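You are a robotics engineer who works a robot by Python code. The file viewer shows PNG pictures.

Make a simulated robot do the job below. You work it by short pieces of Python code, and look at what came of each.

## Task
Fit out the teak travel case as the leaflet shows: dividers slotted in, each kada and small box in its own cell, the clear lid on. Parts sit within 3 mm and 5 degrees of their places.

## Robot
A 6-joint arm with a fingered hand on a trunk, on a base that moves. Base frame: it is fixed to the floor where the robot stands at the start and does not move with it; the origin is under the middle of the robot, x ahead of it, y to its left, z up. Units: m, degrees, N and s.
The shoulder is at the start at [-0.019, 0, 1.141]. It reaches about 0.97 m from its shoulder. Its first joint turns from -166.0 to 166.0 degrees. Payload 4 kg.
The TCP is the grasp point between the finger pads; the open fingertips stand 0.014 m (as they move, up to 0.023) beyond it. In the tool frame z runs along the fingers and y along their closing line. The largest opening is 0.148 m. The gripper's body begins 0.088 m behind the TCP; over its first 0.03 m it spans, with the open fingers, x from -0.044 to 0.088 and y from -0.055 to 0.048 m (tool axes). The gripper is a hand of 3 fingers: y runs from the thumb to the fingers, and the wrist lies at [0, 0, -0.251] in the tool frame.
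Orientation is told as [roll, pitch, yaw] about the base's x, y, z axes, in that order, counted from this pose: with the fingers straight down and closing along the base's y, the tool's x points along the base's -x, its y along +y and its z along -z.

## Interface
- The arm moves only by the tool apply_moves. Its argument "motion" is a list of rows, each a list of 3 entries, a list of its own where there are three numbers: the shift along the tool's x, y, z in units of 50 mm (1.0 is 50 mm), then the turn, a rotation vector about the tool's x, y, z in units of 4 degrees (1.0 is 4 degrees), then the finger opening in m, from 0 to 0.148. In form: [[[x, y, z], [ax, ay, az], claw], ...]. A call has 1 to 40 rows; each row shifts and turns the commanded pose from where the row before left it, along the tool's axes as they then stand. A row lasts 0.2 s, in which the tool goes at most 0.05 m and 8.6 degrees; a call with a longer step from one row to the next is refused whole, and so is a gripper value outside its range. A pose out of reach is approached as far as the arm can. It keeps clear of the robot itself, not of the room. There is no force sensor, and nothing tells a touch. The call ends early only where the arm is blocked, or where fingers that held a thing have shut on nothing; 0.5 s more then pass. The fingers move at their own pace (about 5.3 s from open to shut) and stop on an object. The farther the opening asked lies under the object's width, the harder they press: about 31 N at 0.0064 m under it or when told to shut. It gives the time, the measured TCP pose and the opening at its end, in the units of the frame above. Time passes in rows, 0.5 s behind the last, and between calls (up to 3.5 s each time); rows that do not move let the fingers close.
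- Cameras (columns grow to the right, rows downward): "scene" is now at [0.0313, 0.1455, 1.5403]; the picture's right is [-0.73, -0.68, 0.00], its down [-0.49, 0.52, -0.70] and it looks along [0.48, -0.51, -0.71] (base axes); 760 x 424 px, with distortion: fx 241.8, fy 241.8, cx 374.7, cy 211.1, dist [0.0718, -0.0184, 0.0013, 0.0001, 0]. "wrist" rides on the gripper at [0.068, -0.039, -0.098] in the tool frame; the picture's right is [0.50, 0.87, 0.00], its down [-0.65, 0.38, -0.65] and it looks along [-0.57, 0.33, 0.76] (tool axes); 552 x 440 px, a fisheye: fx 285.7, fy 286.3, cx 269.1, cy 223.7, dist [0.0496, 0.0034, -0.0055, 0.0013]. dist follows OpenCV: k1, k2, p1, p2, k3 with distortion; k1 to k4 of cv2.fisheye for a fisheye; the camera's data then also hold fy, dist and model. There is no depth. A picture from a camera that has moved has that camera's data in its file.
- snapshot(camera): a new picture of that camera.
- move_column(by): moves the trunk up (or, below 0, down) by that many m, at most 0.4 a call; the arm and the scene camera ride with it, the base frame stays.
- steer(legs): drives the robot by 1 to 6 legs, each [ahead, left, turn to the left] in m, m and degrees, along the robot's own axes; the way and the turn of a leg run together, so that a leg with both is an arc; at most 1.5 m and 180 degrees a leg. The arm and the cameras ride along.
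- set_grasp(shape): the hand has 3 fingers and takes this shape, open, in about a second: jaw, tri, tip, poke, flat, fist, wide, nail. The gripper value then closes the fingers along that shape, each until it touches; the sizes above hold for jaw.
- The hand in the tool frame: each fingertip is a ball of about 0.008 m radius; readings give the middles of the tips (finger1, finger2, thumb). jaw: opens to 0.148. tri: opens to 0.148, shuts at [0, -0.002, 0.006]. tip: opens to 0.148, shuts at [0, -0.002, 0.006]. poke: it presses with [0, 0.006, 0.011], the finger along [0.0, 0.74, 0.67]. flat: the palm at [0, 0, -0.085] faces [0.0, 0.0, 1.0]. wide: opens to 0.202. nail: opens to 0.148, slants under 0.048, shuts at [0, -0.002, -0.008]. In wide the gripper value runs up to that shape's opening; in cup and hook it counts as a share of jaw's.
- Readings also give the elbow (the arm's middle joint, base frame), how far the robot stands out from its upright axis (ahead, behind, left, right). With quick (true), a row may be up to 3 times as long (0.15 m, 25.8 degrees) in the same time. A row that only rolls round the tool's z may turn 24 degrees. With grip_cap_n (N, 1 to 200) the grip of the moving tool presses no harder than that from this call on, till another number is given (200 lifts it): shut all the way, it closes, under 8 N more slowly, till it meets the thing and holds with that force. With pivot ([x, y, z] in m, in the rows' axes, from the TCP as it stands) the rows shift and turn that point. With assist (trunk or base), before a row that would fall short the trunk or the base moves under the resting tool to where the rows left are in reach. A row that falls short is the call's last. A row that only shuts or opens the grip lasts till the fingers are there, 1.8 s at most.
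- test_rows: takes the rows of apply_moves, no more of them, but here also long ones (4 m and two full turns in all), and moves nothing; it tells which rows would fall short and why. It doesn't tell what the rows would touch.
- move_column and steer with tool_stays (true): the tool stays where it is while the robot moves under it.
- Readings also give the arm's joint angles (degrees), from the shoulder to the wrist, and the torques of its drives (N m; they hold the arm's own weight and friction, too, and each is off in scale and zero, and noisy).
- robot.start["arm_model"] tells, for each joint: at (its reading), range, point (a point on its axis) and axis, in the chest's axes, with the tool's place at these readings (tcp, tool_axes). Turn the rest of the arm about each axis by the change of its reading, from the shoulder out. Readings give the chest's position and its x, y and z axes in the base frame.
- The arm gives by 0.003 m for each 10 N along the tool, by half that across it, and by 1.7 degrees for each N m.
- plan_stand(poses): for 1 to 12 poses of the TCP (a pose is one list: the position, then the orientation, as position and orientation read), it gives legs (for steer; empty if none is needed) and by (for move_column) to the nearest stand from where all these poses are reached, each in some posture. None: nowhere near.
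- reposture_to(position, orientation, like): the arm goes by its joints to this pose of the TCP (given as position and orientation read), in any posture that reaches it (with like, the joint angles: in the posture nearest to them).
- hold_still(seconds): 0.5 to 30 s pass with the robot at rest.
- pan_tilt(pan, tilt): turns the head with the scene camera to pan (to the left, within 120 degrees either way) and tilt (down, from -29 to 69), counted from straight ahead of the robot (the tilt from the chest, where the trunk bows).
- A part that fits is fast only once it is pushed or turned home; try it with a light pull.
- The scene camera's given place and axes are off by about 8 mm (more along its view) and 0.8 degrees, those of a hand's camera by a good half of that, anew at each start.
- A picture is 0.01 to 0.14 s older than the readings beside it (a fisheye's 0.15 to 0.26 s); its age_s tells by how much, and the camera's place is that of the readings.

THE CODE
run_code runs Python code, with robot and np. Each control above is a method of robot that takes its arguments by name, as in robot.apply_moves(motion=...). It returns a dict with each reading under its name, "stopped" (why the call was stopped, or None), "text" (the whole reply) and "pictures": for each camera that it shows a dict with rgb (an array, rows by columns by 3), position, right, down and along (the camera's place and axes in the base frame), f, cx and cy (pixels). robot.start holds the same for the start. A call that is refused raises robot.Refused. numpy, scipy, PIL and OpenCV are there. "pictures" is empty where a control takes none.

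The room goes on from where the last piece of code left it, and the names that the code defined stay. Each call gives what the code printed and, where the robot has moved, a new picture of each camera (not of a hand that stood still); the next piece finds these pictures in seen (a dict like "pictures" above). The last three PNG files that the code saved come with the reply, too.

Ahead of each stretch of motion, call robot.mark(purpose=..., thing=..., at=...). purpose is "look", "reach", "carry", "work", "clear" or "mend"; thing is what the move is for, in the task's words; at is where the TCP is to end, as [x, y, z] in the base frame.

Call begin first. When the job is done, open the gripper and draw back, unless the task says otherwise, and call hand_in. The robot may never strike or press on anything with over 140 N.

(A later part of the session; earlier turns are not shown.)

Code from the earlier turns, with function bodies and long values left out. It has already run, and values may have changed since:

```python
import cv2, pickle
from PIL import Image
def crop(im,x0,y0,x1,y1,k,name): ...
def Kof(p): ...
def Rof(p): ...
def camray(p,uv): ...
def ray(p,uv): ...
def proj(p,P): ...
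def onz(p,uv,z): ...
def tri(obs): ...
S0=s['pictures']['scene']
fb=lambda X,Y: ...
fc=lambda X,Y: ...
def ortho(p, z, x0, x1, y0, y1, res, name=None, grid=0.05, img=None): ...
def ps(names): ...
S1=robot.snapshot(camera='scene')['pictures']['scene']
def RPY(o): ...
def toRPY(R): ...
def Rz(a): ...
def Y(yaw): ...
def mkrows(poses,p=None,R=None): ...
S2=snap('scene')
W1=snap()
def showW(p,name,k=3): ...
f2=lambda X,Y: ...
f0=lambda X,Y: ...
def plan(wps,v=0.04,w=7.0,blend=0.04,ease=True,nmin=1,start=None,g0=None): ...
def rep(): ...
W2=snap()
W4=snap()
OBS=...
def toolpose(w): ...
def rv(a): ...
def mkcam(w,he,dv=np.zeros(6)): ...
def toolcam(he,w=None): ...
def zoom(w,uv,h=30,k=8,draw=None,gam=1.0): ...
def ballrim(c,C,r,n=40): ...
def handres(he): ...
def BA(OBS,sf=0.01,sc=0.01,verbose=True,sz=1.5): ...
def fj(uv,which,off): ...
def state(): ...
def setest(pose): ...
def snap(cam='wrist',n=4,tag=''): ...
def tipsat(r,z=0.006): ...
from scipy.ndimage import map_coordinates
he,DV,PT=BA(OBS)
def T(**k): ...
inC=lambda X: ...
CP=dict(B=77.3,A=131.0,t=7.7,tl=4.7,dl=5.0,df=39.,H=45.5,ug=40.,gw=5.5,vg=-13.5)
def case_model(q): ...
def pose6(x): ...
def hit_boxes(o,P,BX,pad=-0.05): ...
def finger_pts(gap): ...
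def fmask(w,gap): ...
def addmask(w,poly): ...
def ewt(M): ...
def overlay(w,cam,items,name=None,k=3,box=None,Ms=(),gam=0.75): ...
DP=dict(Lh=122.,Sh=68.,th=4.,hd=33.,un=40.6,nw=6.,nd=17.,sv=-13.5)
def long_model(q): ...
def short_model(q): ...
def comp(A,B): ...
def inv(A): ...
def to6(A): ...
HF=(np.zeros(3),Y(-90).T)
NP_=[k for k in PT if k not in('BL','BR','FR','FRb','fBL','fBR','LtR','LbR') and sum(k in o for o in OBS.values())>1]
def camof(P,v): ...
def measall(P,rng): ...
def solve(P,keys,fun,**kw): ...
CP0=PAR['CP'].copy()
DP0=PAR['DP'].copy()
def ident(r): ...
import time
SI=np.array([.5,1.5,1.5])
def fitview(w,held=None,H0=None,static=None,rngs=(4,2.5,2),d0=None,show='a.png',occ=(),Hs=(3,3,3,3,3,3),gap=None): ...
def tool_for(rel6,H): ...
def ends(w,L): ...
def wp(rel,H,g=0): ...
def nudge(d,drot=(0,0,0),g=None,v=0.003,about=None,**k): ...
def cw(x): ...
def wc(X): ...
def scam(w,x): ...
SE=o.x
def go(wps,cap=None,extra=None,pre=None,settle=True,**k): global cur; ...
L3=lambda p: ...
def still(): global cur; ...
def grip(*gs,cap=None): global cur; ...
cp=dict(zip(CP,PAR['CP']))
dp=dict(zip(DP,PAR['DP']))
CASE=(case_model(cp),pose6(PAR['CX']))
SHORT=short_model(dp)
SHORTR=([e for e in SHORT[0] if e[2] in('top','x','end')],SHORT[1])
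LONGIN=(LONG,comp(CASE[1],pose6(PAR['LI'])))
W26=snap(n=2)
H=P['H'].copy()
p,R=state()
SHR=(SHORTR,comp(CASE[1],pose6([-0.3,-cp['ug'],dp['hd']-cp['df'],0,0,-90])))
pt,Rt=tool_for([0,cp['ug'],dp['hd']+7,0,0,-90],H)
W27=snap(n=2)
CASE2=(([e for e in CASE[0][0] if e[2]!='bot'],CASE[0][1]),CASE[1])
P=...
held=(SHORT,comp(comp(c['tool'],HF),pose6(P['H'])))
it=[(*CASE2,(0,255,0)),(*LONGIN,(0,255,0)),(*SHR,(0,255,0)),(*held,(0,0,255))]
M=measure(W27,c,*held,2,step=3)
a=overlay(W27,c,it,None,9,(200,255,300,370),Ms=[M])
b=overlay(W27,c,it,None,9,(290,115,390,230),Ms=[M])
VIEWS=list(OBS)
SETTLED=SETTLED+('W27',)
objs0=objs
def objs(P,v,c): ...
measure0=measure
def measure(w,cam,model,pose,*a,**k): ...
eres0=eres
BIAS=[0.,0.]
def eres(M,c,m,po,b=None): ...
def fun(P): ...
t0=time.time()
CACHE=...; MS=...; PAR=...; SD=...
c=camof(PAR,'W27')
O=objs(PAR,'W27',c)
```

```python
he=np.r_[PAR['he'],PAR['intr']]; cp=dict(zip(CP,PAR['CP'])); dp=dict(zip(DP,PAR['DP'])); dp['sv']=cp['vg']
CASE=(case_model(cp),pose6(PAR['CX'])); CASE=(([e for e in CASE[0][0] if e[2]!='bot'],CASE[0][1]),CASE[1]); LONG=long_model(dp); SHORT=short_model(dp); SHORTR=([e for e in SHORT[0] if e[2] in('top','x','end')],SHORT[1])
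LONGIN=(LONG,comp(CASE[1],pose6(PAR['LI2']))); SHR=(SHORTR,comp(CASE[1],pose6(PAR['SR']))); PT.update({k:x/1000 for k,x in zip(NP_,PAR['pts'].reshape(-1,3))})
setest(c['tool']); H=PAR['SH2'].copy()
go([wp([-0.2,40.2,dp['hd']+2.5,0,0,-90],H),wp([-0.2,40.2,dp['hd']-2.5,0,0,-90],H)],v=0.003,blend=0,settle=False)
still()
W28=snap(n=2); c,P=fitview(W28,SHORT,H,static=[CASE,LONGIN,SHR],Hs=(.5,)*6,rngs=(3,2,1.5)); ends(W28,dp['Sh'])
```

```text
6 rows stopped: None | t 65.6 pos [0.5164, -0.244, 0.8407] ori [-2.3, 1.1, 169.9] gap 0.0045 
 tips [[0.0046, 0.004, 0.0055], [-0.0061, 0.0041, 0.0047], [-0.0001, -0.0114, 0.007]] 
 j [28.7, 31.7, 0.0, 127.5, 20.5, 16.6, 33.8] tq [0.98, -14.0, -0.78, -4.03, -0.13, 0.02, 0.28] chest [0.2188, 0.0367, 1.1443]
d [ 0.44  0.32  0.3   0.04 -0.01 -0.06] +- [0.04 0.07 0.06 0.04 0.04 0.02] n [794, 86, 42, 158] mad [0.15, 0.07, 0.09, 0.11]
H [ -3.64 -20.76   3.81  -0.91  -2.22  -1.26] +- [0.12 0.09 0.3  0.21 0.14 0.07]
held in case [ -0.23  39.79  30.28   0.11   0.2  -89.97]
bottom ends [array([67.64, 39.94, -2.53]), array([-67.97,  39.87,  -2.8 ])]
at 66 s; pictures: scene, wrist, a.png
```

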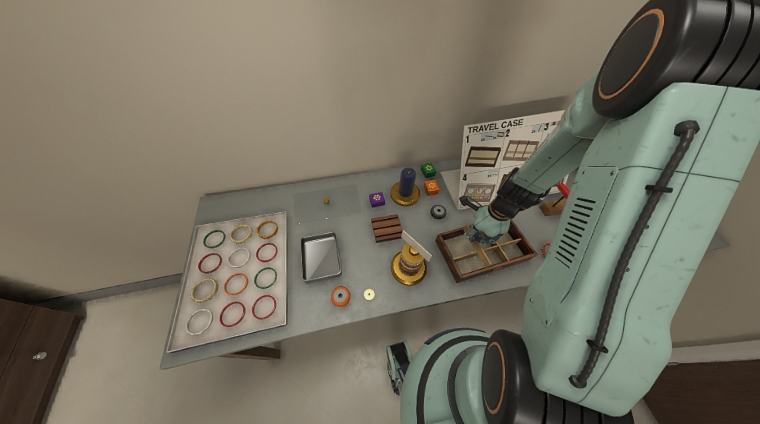

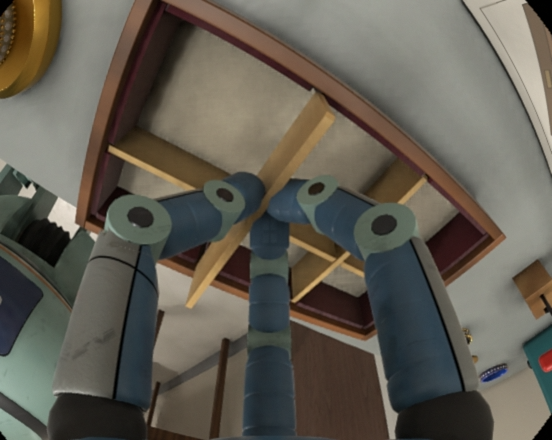

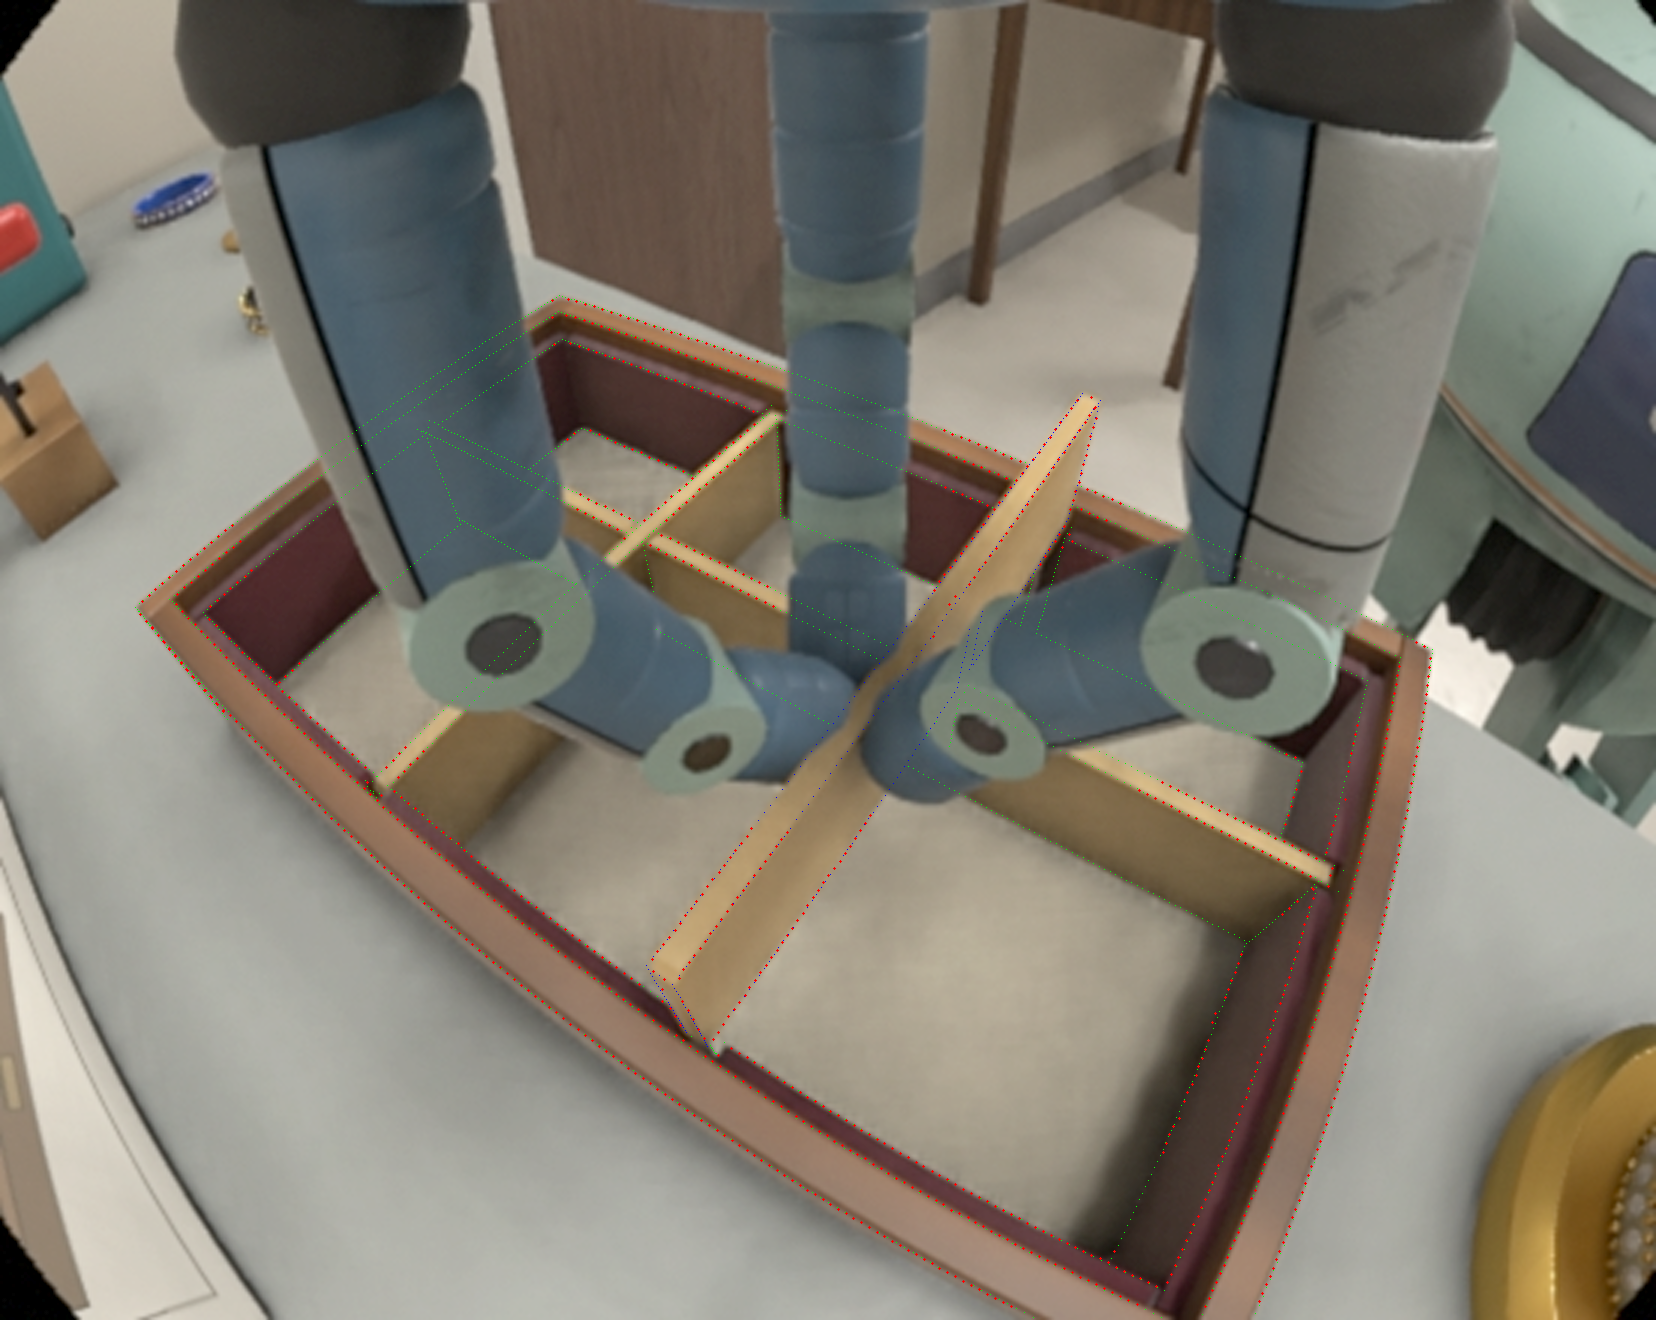

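```python
p,R=state(); Rc=CASE[1][1]
go([(p+Rc@np.array([0,0.4,-2])/1000,R,0),(p+Rc@np.array([0,0.4,-9.5])/1000,R,0)],v=0.0025,blend=0,settle=False)
W29=snap(n=2); c,P=fitview(W29,SHORT,H,static=[CASE,LONGIN,SHR],Hs=(1,)*6,rngs=(3,2,1.5),show=None); ends(W29,dp['Sh'])
```

```text
6 rows stopped: None | t 67.4 pos [0.5172, -0.2431, 0.8322] ori [-2.3, 1.1, 169.9] gap 0.0045 
 tips [[0.0046, 0.004, 0.0055], [-0.0061, 0.0041, 0.0047], [-0.0001, -0.0114, 0.007]] 
 j [28.5, 33.2, 0.0, 127.3, 22.0, 15.4, 32.5] tq [1.43, -13.93, -0.89, -3.43, -0.04, -0.01, 0.2] chest [0.2188, 0.0367, 1.1443]
d [ 0.28  0.11  0.64 -0.04 -0.03 -0.09] +- [0.03 0.07 0.06 0.03 0.04 0.02] n [807, 79, 41, 149] mad [0.16, 0.06, 0.1, 0.1]
H [ -3.74 -20.77   3.76  -0.56  -2.45  -1.51] +- [0.15 0.09 0.39 0.26 0.16 0.09]
held in case [ -0.04  40.93  22.36   0.42  -0.05 -90.22]
bottom ends [array([ 68.  ,  40.64, -10.09]), array([-67.6 ,  41.16, -11.08])]
at 67 s; pictures: scene, wrist
```

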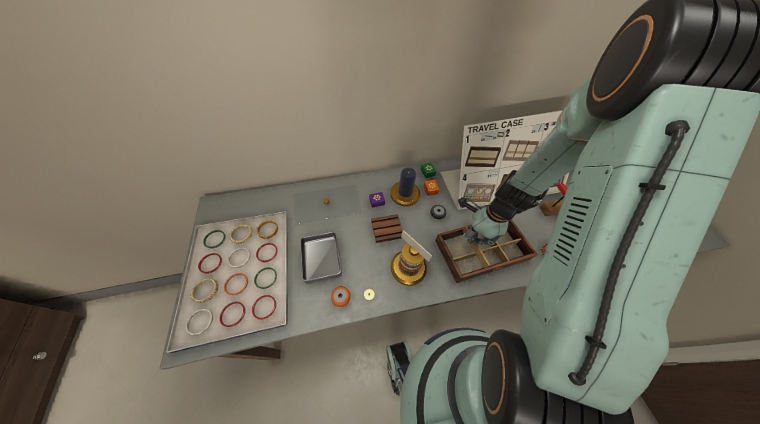

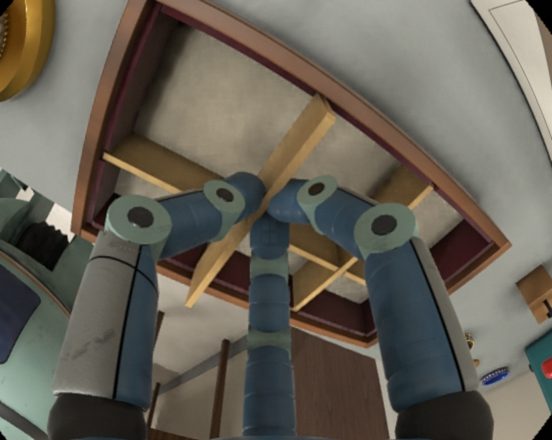

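```python
robot.mark(purpose='work',thing='second short divider',at=[0.517,-0.244,0.8015])
p,R=state()
go([(p+Rc@np.array([-0.3,-0.7,-6])/1000,R,0),(p+Rc@np.array([-0.3,-0.8,-18])/1000,R,0)],v=0.004,blend=0,settle=False)
W30=snap(n=2); c,P=fitview(W30,SHORT,H,static=[CASE,LONGIN,SHR],Hs=(1,)*6,rngs=(3,2,1.5),show=None); ends(W30,dp['Sh'])
if abs(P['H'][2]-H[2])<1.2 and abs(P['H'][3]-H[3])<1.5 and to6(W30['rel'])[2]<6:
    nudge([0,0,-12.4],v=0.004,settle=False)
    W31=snap(n=2); c,P=fitview(W31,SHORTR,H,static=[CASE,LONGIN,SHR],Hs=(1,)*6,rngs=(3,2,1.5)); ends(W31,dp['Sh'])
```

```text
7 rows stopped: None | t 69.2 pos [0.5173, -0.2441, 0.8123] ori [-2.3, 1.1, 169.9] gap 0.0045 
 tips [[0.0046, 0.004, 0.0055], [-0.0061, 0.0041, 0.0047], [-0.0001, -0.0114, 0.007]] 
 j [28.5, 36.2, 0.0, 126.6, 25.8, 13.2, 28.5] tq [1.35, -14.27, -0.91, -3.31, -0.2, 0.03, 0.28] chest [0.2188, 0.0367, 1.1443]
d [ 0.08  0.68  0.93  0.01 -0.02 -0.03] +- [0.02 0.06 0.06 0.03 0.04 0.02] n [914, 65, 47, 140] mad [0.17, 0.08, 0.1, 0.11]
H [ -3.55 -20.82   3.55  -1.1   -2.14  -1.42] +- [0.23 0.18 0.61 0.44 0.2  0.15]
held in case [ -0.34  39.94   2.38  -0.14   0.29 -90.13]
bottom ends [array([ 67.38,  39.96, -30.72]), array([-68.23,  40.25, -30.4 ])]
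6 rows stopped: None | t 70.6 pos [0.5163, -0.2433, 0.8015] ori [-2.3, 1.1, 169.9] gap 0.0045 
 tips [[0.0046, 0.004, 0.0055], [-0.0061, 0.0041, 0.0047], [0.0, -0.0111, 0.0048]] 
 j [28.5, 37.9, 0.0, 126.2, 28.5, 12.1, 25.9] tq [2.06, -11.99, -1.35, -3.24, -0.12, -0.02, 0.28] chest [0.2186, 0.0369, 1.1443]
d [ 0.76  0.22  0.42 -0.03  0.   -0.06] +- [0.02 0.05 0.04 0.02 0.03 0.02] n [966, 73, 47, 86] mad [0.2, 0.09, 0.1, 0.12]
H [ -3.59 -20.73   3.91  -1.23  -2.25  -1.31] +- [0.32 1.   0.86 0.93 0.97 0.32]
held in case [ -0.68  39.97  -8.36  -0.26   0.15 -90.03]
bottom ends [array([ 66.97,  40.02, -41.61]), array([-68.64,  40.1 , -40.99])]
at 71 s; pictures: scene, wrist, a.png
```

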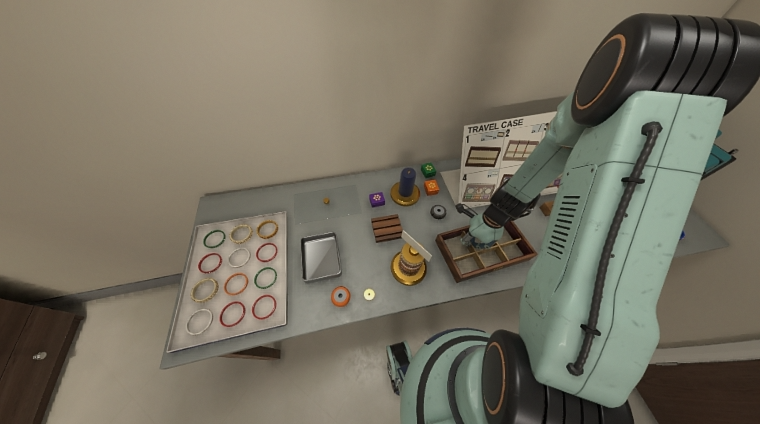

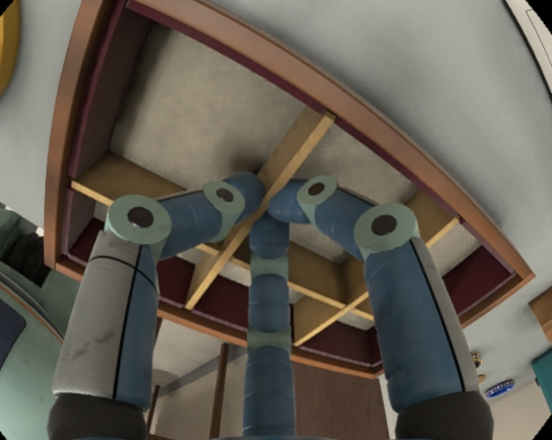

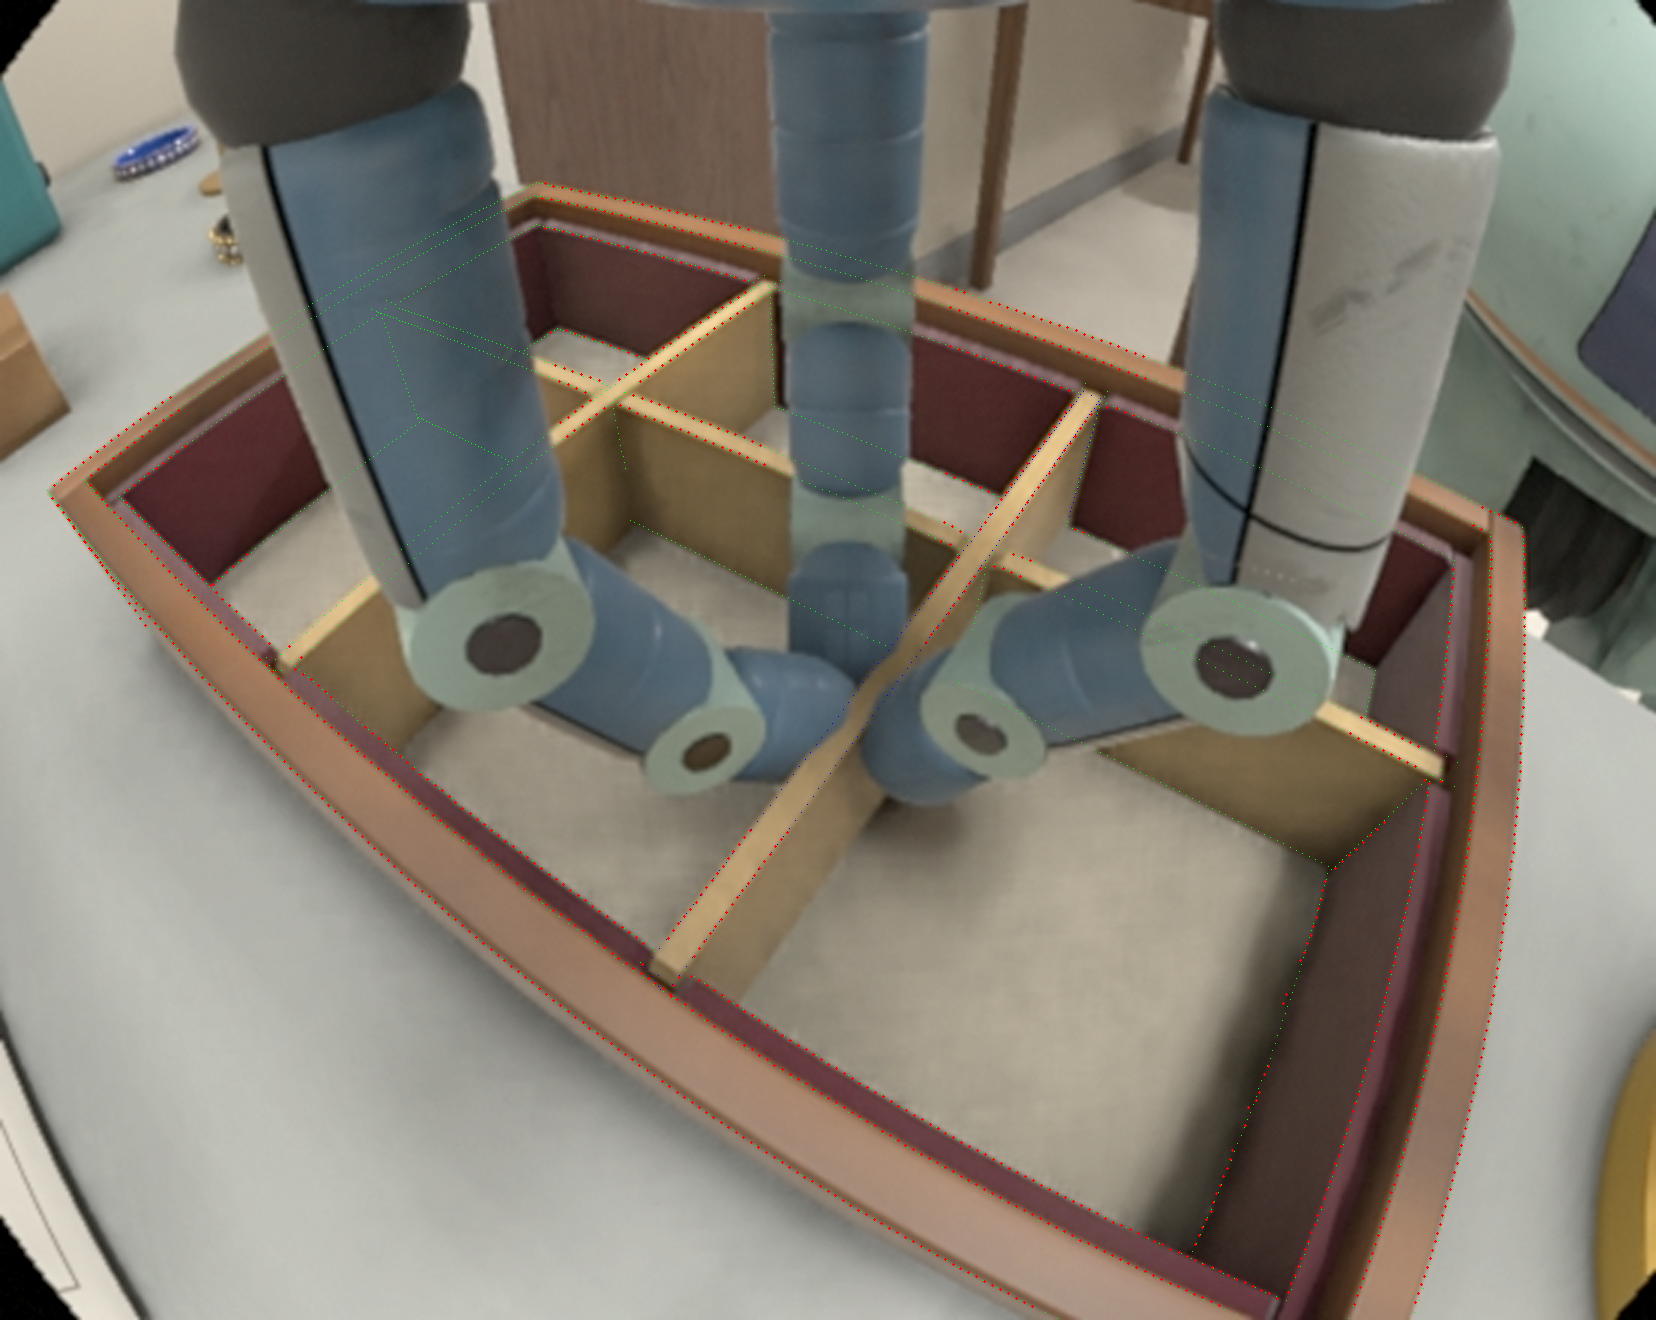

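```python
SHL=(SHORTR,comp(CASE[1],pose6([-0.4,40.1,dp['hd']-cp['df'],0,0,-90])))
C={v:camof(PAR,v) for v in VIEWS}; ZT=(PAR['CX'][2]-cp['H'])/1000; print('table',ZT)
for n,pts in dict(purple=[(526,583),(673,568),(677,660),(512,678)],orange=[(1151,514),(1255,515),(1300,605),(1188,610)],green=[(1122,390),(1203,387),(1252,452),(1167,457)]).items():
    X=onz(C['W4'],[fc(*a) for a in pts],PT[n][2]); e=np.roll(X,-1,0)-X
    print(n,PT[n],X.mean(0),(np.linalg.norm(e,axis=1)*1000).round(1),np.degrees(np.arctan2(e[:,1],e[:,0])).round(1))
# leaflet plane
A0=PT['leaf']; eu=PT['leafR']-A0; LW=np.linalg.norm(eu); eu/=LW; ev=np.array([0.792,-0.3553,1.0308])-A0; ev-=eu*(ev@eu); LH_=np.linalg.norm(ev); ev/=LH_; print(LW,LH_)
def leafview(c,u0,u1,v0,v1,res):
    U,V=np.meshgrid(np.arange(u0,u1,res),np.arange(v1,v0,-res)); uv=proj(c,A0+U.reshape(-1,1)*eu+V.reshape(-1,1)*ev).reshape(*U.shape,2).astype(np.float32)
    return cv2.remap(c['rgb'],uv[...,0],uv[...,1],cv2.INTER_CUBIC)
Image.fromarray(leafview(C['W1'],0.12,0.43,0,0.27,0.00022)).save('a.png')
Image.fromarray(np.vstack([np.hstack([leafview(C[v],0.135,0.285,0.02,0.125,0.0002) for v in vs]) for vs in (('W2','W9'),('W13','W20'))])).save('b.png')
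```

```text
table 0.7658066580096968
purple [ 0.8323 -0.0662  0.7939] [ 0.8312 -0.0673  0.7939] [51.8 41.2 52.7 42.2] [-104.3  168.1   76.8  -13.2]
orange [ 0.779  -0.2812  0.7946] [ 0.7798 -0.2812  0.7946] [44.4 48.  44.8 49.2] [-109.   159.9   72.6  -20.5]
green [ 0.8587 -0.3242  0.7947] [ 0.8579 -0.3243  0.7947] [42.8 50.5 42.2 50.3] [-101.4  166.    78.3  -13.3]
0.41806159570827334 0.3010013465518041
at 71 s; pictures: a.png, b.png
```

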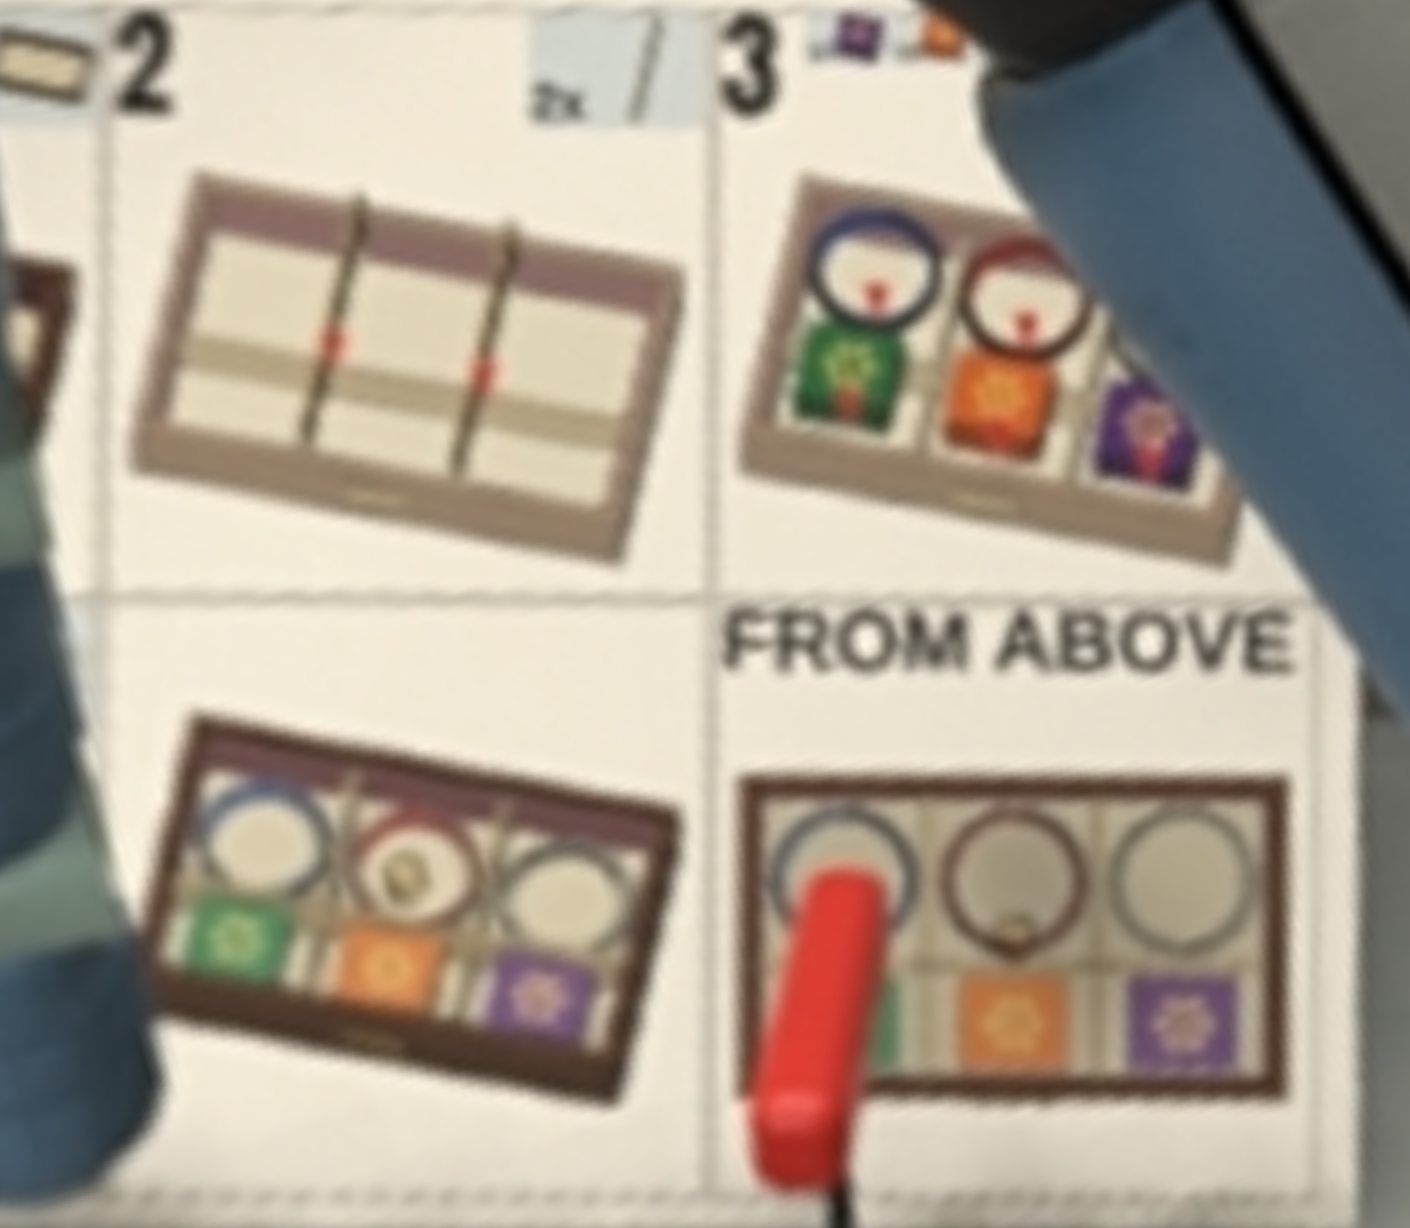

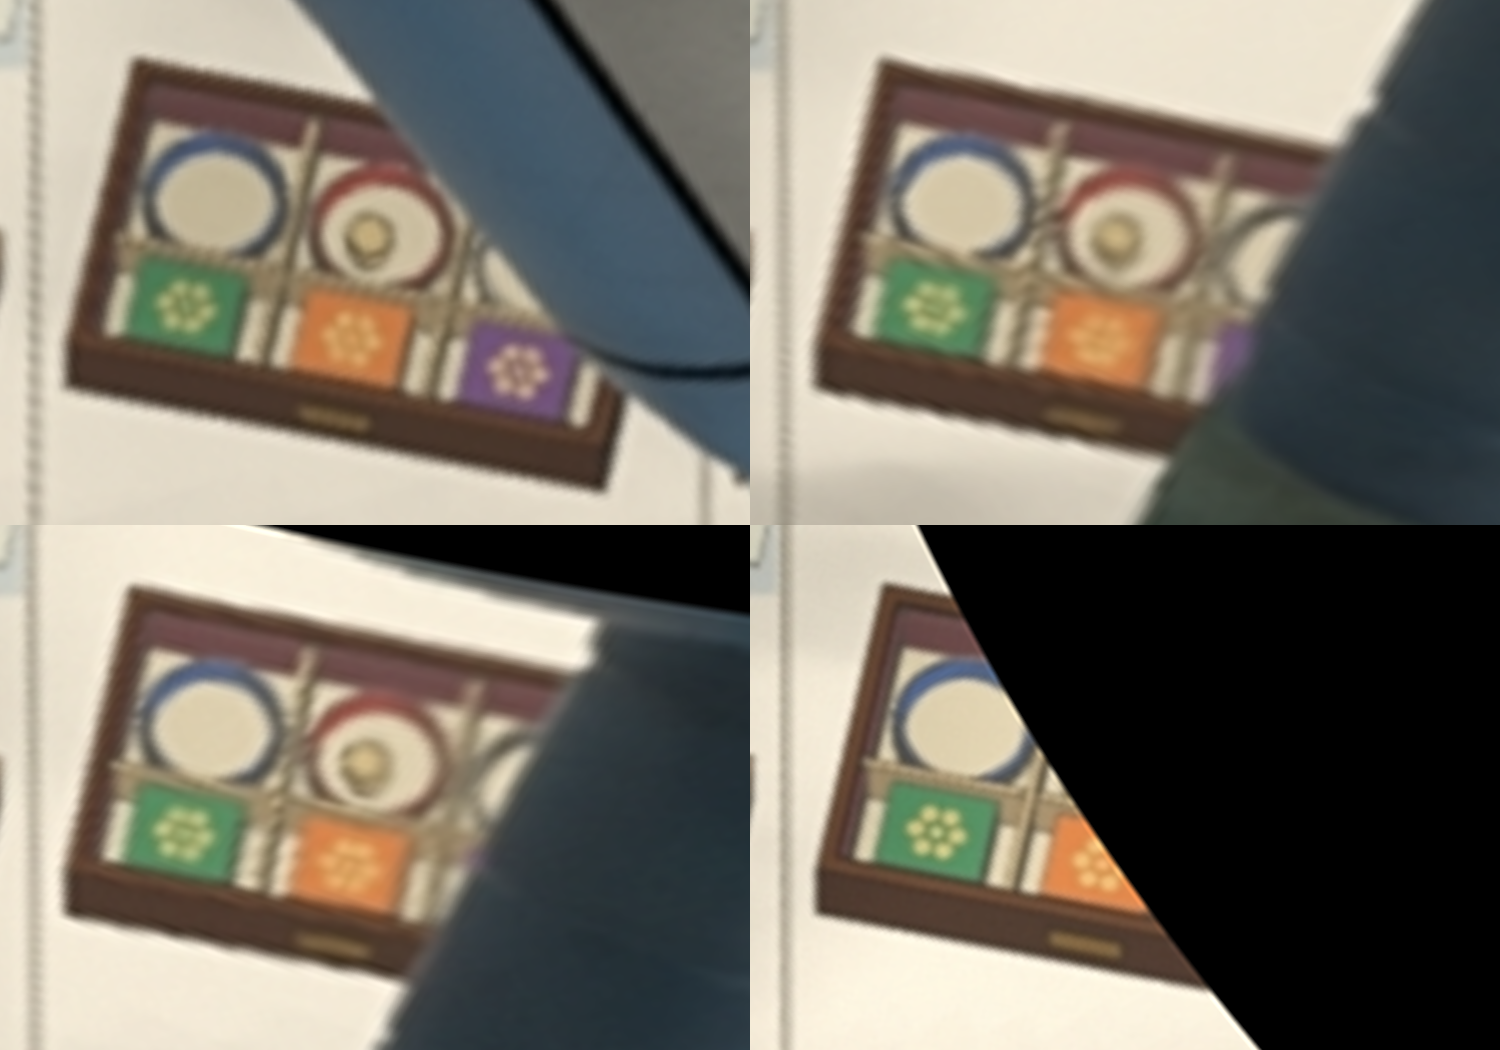

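```python
s1=scam(S1,SE); s0=scam(S0,SE); s2=scam(S2,SE)
NT=np.array([[np.cos(np.radians(-17.5)),np.sin(np.radians(-17.5))],[np.cos(np.radians(72.5)),np.sin(np.radians(72.5))]])
crop(S1['rgb'],140,160,260,220,10,'a.png')
a=cv2.resize(S1['rgb'][160:220,140:260],None,fx=8,fy=8,interpolation=cv2.INTER_CUBIC); b=cv2.resize(S2['rgb'][265:325,70:190],None,fx=8,fy=8,interpolation=cv2.INTER_CUBIC)
Image.fromarray(np.vstack([a,b])).save('a.png')
def box_model(L,Wd,Hh):
    a,b=Wd/2,L/2; E=[]
    for sg in(1,-1):
        for z,n in((0,'top'),(-Hh,'bot')): E+=[((sg*a,-b,z),(sg*a,b,z),n),((-a,sg*b,z),(a,sg*b,z),n)]
        for s2_ in(1,-1): E.append(((sg*a,s2_*b,0),(sg*a,s2_*b,-Hh),'vert'))
    return E,[((-a,-b,-Hh),(a,b,0))]
BP=dict(sz=np.array([51.5,43,28.]),purple=np.array([831.5,-67,-13.5]),orange=np.array([779.6,-281.2,70.]),green=np.array([858,-324.3,77.]),z=np.array([794.3]))
BV=dict(purple=['W2','W3','W4','W17','W20','W7','W8'],orange=['W3','W4','W9','W13','W20','W16','W17','W15'],green=['W3','W4','W9','W13','W15'])
bpose=lambda P,n:pose6([P[n][0],P[n][1],P['z'][0],0,0,P[n][2]])
for rng in(3,2,1.5):
    bm=box_model(*BP['sz'])
    BM={(n,v):measure(globals()[v],C[v],bm,bpose(BP,n),rng,step=3,occ=[(bm,bpose(BP,k)) for k in BV if k!=n],mask=globals()[v]['mask']) for n in BV for v in BV[n]}
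    BP,S_,cost=solve(BP,list(BP),lambda P:np.concatenate([eres(M,C[v],box_model(*P['sz']),bpose(P,n))*ewt(M) for (n,v),M in BM.items() if len(M)]))
print(BP,S_)
BOX=box_model(*BP['sz'])
overlay(W4,C['W4'],[(BOX,bpose(BP,n),(0,255,255)) for n in BV],'b.png',5,(150,110,460,260))
c=toolcam(he)
for g,a,b,cc,d in [(148,(184,697),(1504,705),(261,912),(1437,923)),(101,(173,698),(1541,703),(348,885),(1304,862)),(74,(238,700),(1481,706),(446,856),(1213,824)),(39,(353,688),(1364,698),(573,812),(1091,778)),(24,(403,677),(1313,688),(612,799),(1049,763))]:
    print(g,'PIP',fj(a,1,.011),fj(b,3,.011),'DIP',fj(cc,1,.0097),fj(d,3,.0097))
Image.fromarray(np.hstack([zoom(W2,fc(1225,1135),50,8),zoom(W1,fc(806,735),33,12)[:, :][np.clip(np.arange(800),0,791)]])).save('c.png')
```

```text
{'sz': array([51.5632, 43.0349, 28.5107]), 'purple': array([832.0087, -65.8781, -14.0532]), 'orange': array([ 779.4372, -280.9735,   71.0752]), 'green': array([ 858.8851, -324.001 ,   79.4858]), 'z': array([793.4018])} {'sz': array([0.0993, 0.0771, 0.0715]), 'purple': array([0.078 , 0.0514, 0.119 ]), 'orange': array([0.1051, 0.0648, 0.1605]), 'green': array([0.1609, 0.1153, 0.2726]), 'z': array([0.0556])}
148 PIP [ 64.81   -54.6911] [ 64.1837 -54.3039] DIP [ 76.2468 -23.3713] [ 76.5328 -23.1313]
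101 PIP [ 65.623  -55.0549] [ 66.5486 -56.0206] DIP [ 66.2445 -21.6775] [ 60.0008 -23.4247]
74 PIP [ 61.2489 -52.1625] [ 62.689  -53.2443] DIP [ 55.2976 -19.4481] [ 49.5008 -23.0007]
39 PIP [ 52.5179 -48.422 ] [ 54.2301 -48.9584] DIP [ 40.592  -17.4829] [ 35.6877 -21.5533]
24 PIP [ 48.3797 -47.3703] [ 50.1387 -47.7026] DIP [ 36.0183 -16.738 ] [ 30.8404 -20.8767]
at 71 s; pictures: a.png, b.png, c.png
```

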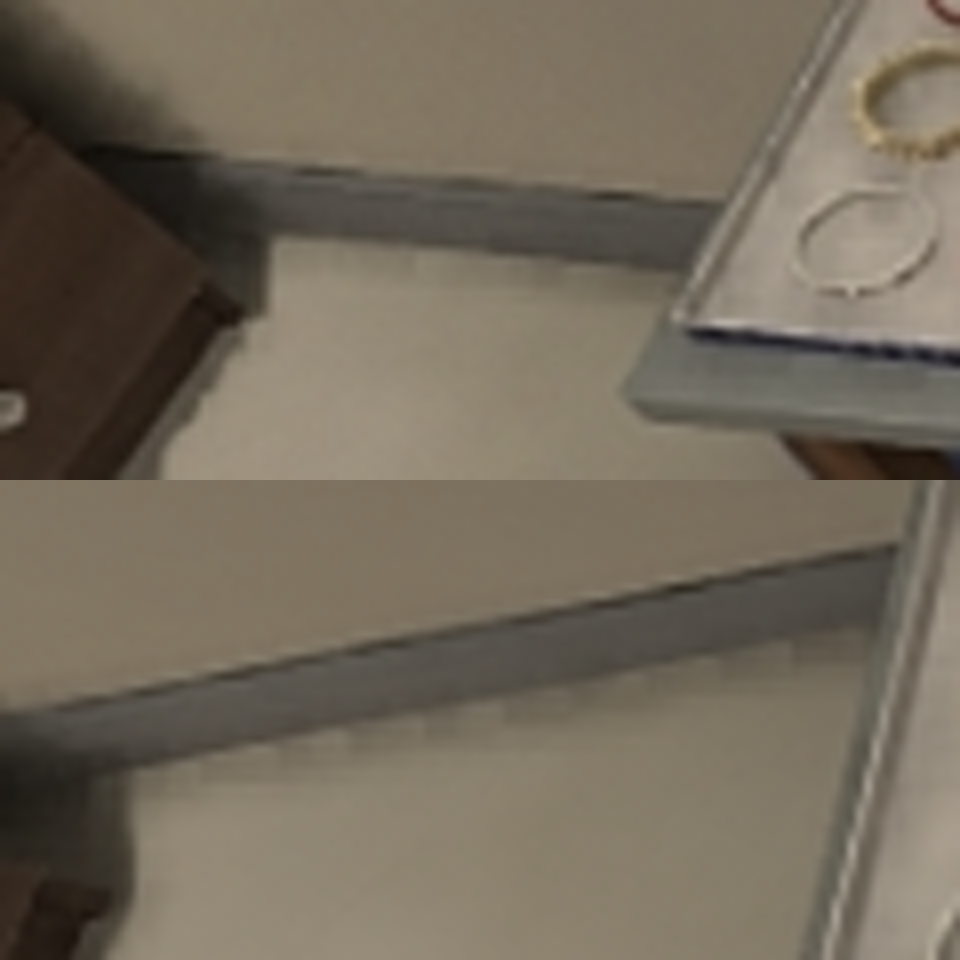

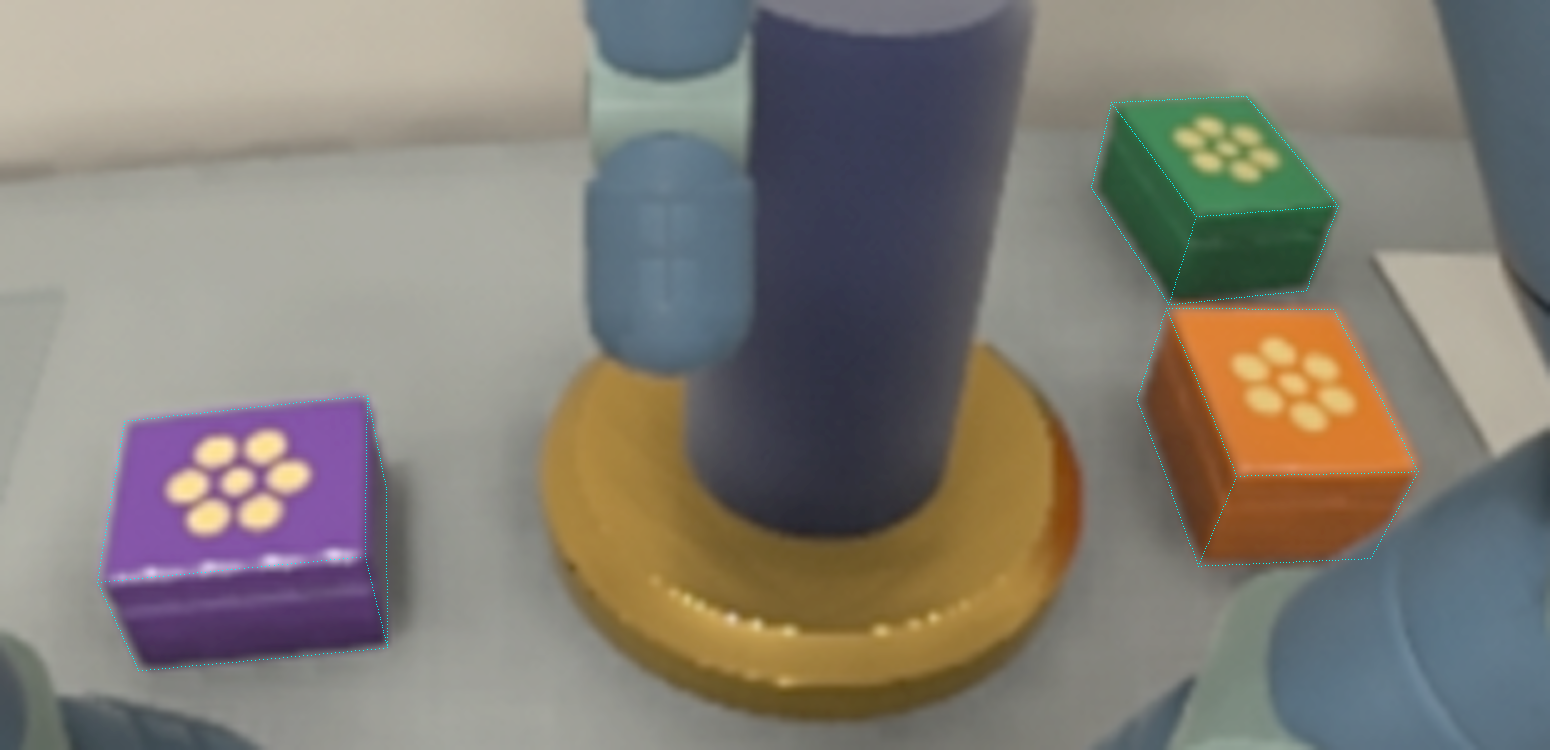

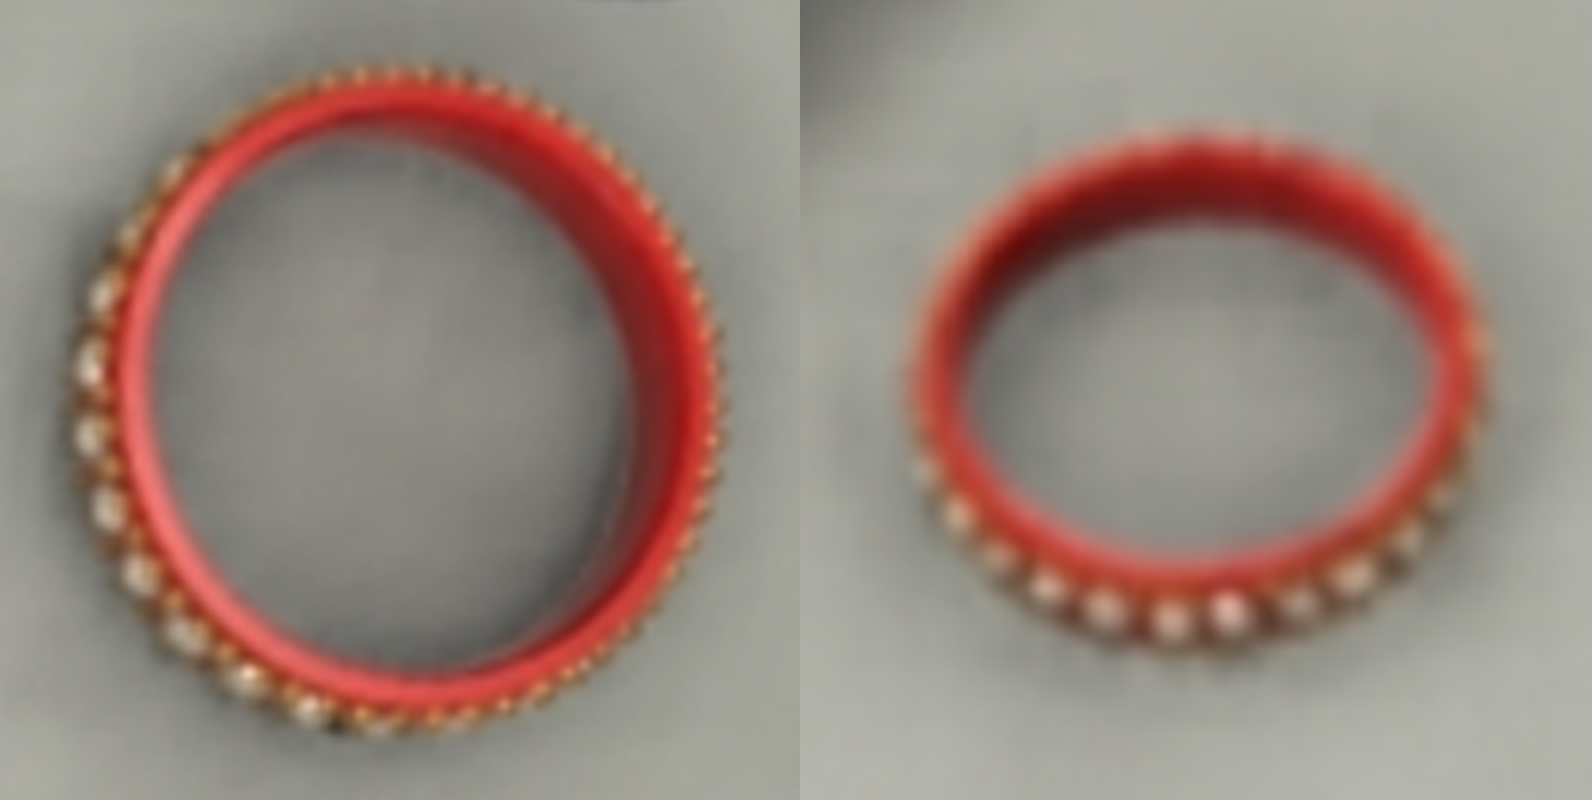

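```python
g1=lambda X,Y:(140+(X+.5)/8-.5,160+(Y+.5)/8-.5); g2=lambda X,Y:(70+(X+.5)/8-.5,265+(Y-480+.5)/8-.5)
print((onz(s1,[g1(280,236),g1(670,270)],0)[:,:2]@NT.T),(onz(s2,[g2(140,768),g2(860,627)],0)[:,:2]@NT.T))
print('table back',onz(C['W4'],[fc(20,505),fc(400,443),fc(750,420),fc(1300,412)],ZT)[:,:2]@NT.T)
print('table front',onz(C['W2'],[fc(20,675),fc(500,1108),fc(850,1310)],ZT)[:,:2]@NT.T)
for k in('leaf','wick','orange','green','purple','wheel'): print(k,PT[k][:2]@NT.T,PT[k][2])
# leaflet left edge
for uvs,v in (([(1138,738),(1274,200)],'W3'),([(397,663),(35,35)],'W9'),([(984,498),(1178,0)],'W20'),([(1476,846),(1592,10)],'W4')):
    for uv in uvs:
        d=ray(C[v],fc(*uv))[0]; o=C[v]['position']; nrm=np.cross(eu,ev); X=o+d*((A0-o)@nrm)/(d@nrm); print(v,X[:2]@NT.T,X[2])
def ring_model(ri,ro,h,N=36):
    E=[];t=np.linspace(0,2*np.pi,N+1); k=1/np.cos(np.pi/N)**.67
    for r,z,n in((ri,0,'it'),(ri,-h,'ib'),(ro,0,'ot')):
        for a,b in zip(t[:-1],t[1:]): E.append(((k*r*np.cos(a),k*r*np.sin(a),z),(k*r*np.cos(b),k*r*np.sin(b),z),n))
    return E,[]
RING=ring_model(30,33.5,13)
a=ortho(C['W2'],ZT+0.013,0.315,0.415,-0.52,-0.42,0.0002,grid=0.01); b=ortho(C['W1'],ZT+0.013,0.315,0.415,-0.52,-0.42,0.0002,grid=0.01); b0=ortho(C['W0'],ZT+0.013,0.315,0.415,-0.52,-0.42,0.0002,grid=0.01)
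a2=ortho(C['W1'],ZT+0.013,0.29,0.39,-0.64,-0.54,0.0002,grid=0.01); b2=ortho(C['W1'],ZT+0.013,0.19,0.29,-0.92,-0.82,0.0002,grid=0.01); b3=ortho(C['W0'],ZT+0.013,0.19,0.29,-0.92,-0.82,0.0002,grid=0.01)
Image.fromarray(np.vstack([np.hstack([a[:500,:500],b[:500,:500],b0[:500,:500]]),np.hstack([a2[:500,:500],b2[:500,:500],b3[:500,:500]])])).save('a.png')
```

```text
[[0.9826 1.8644]
 [0.9844 1.4908]] [[0.9832 1.8633]
 [0.9812 1.3964]]
table back [[ 0.967   0.5973]
 [ 0.9694  0.3174]
 [ 0.9635  0.1391]
 [ 0.9688 -0.1492]]
table front [[ 0.412   0.1939]
 [ 0.4138 -0.1535]
 [ 0.4137 -0.2628]]
leaf [ 0.7147 -0.1022] 0.7684241820613278
wick [0.8285 0.0709] 0.9017637957786019
orange [ 0.8275 -0.0339] 0.7946492171285153
green [ 0.9164 -0.0509] 0.7947040342413222
purple [0.8137 0.1871] 0.7939440025121053
wheel [ 0.7168 -0.0248] 0.78636231178965
W3 [ 0.715  -0.1018] 0.7689256755893595
W3 [ 0.7987 -0.1009] 0.9178696133479928
W9 [ 0.7145 -0.1026] 0.7681503461846055
W9 [ 0.8312 -0.1009] 0.9757417069420069
W20 [ 0.715  -0.1017] 0.7689843609359448
W20 [ 0.7998 -0.0999] 0.9197509928436133
W4 [ 0.7147 -0.1029] 0.7684741388555638
W4 [ 0.8453 -0.1134] 1.000809878504348
at 71 s; pictures: a.png
```

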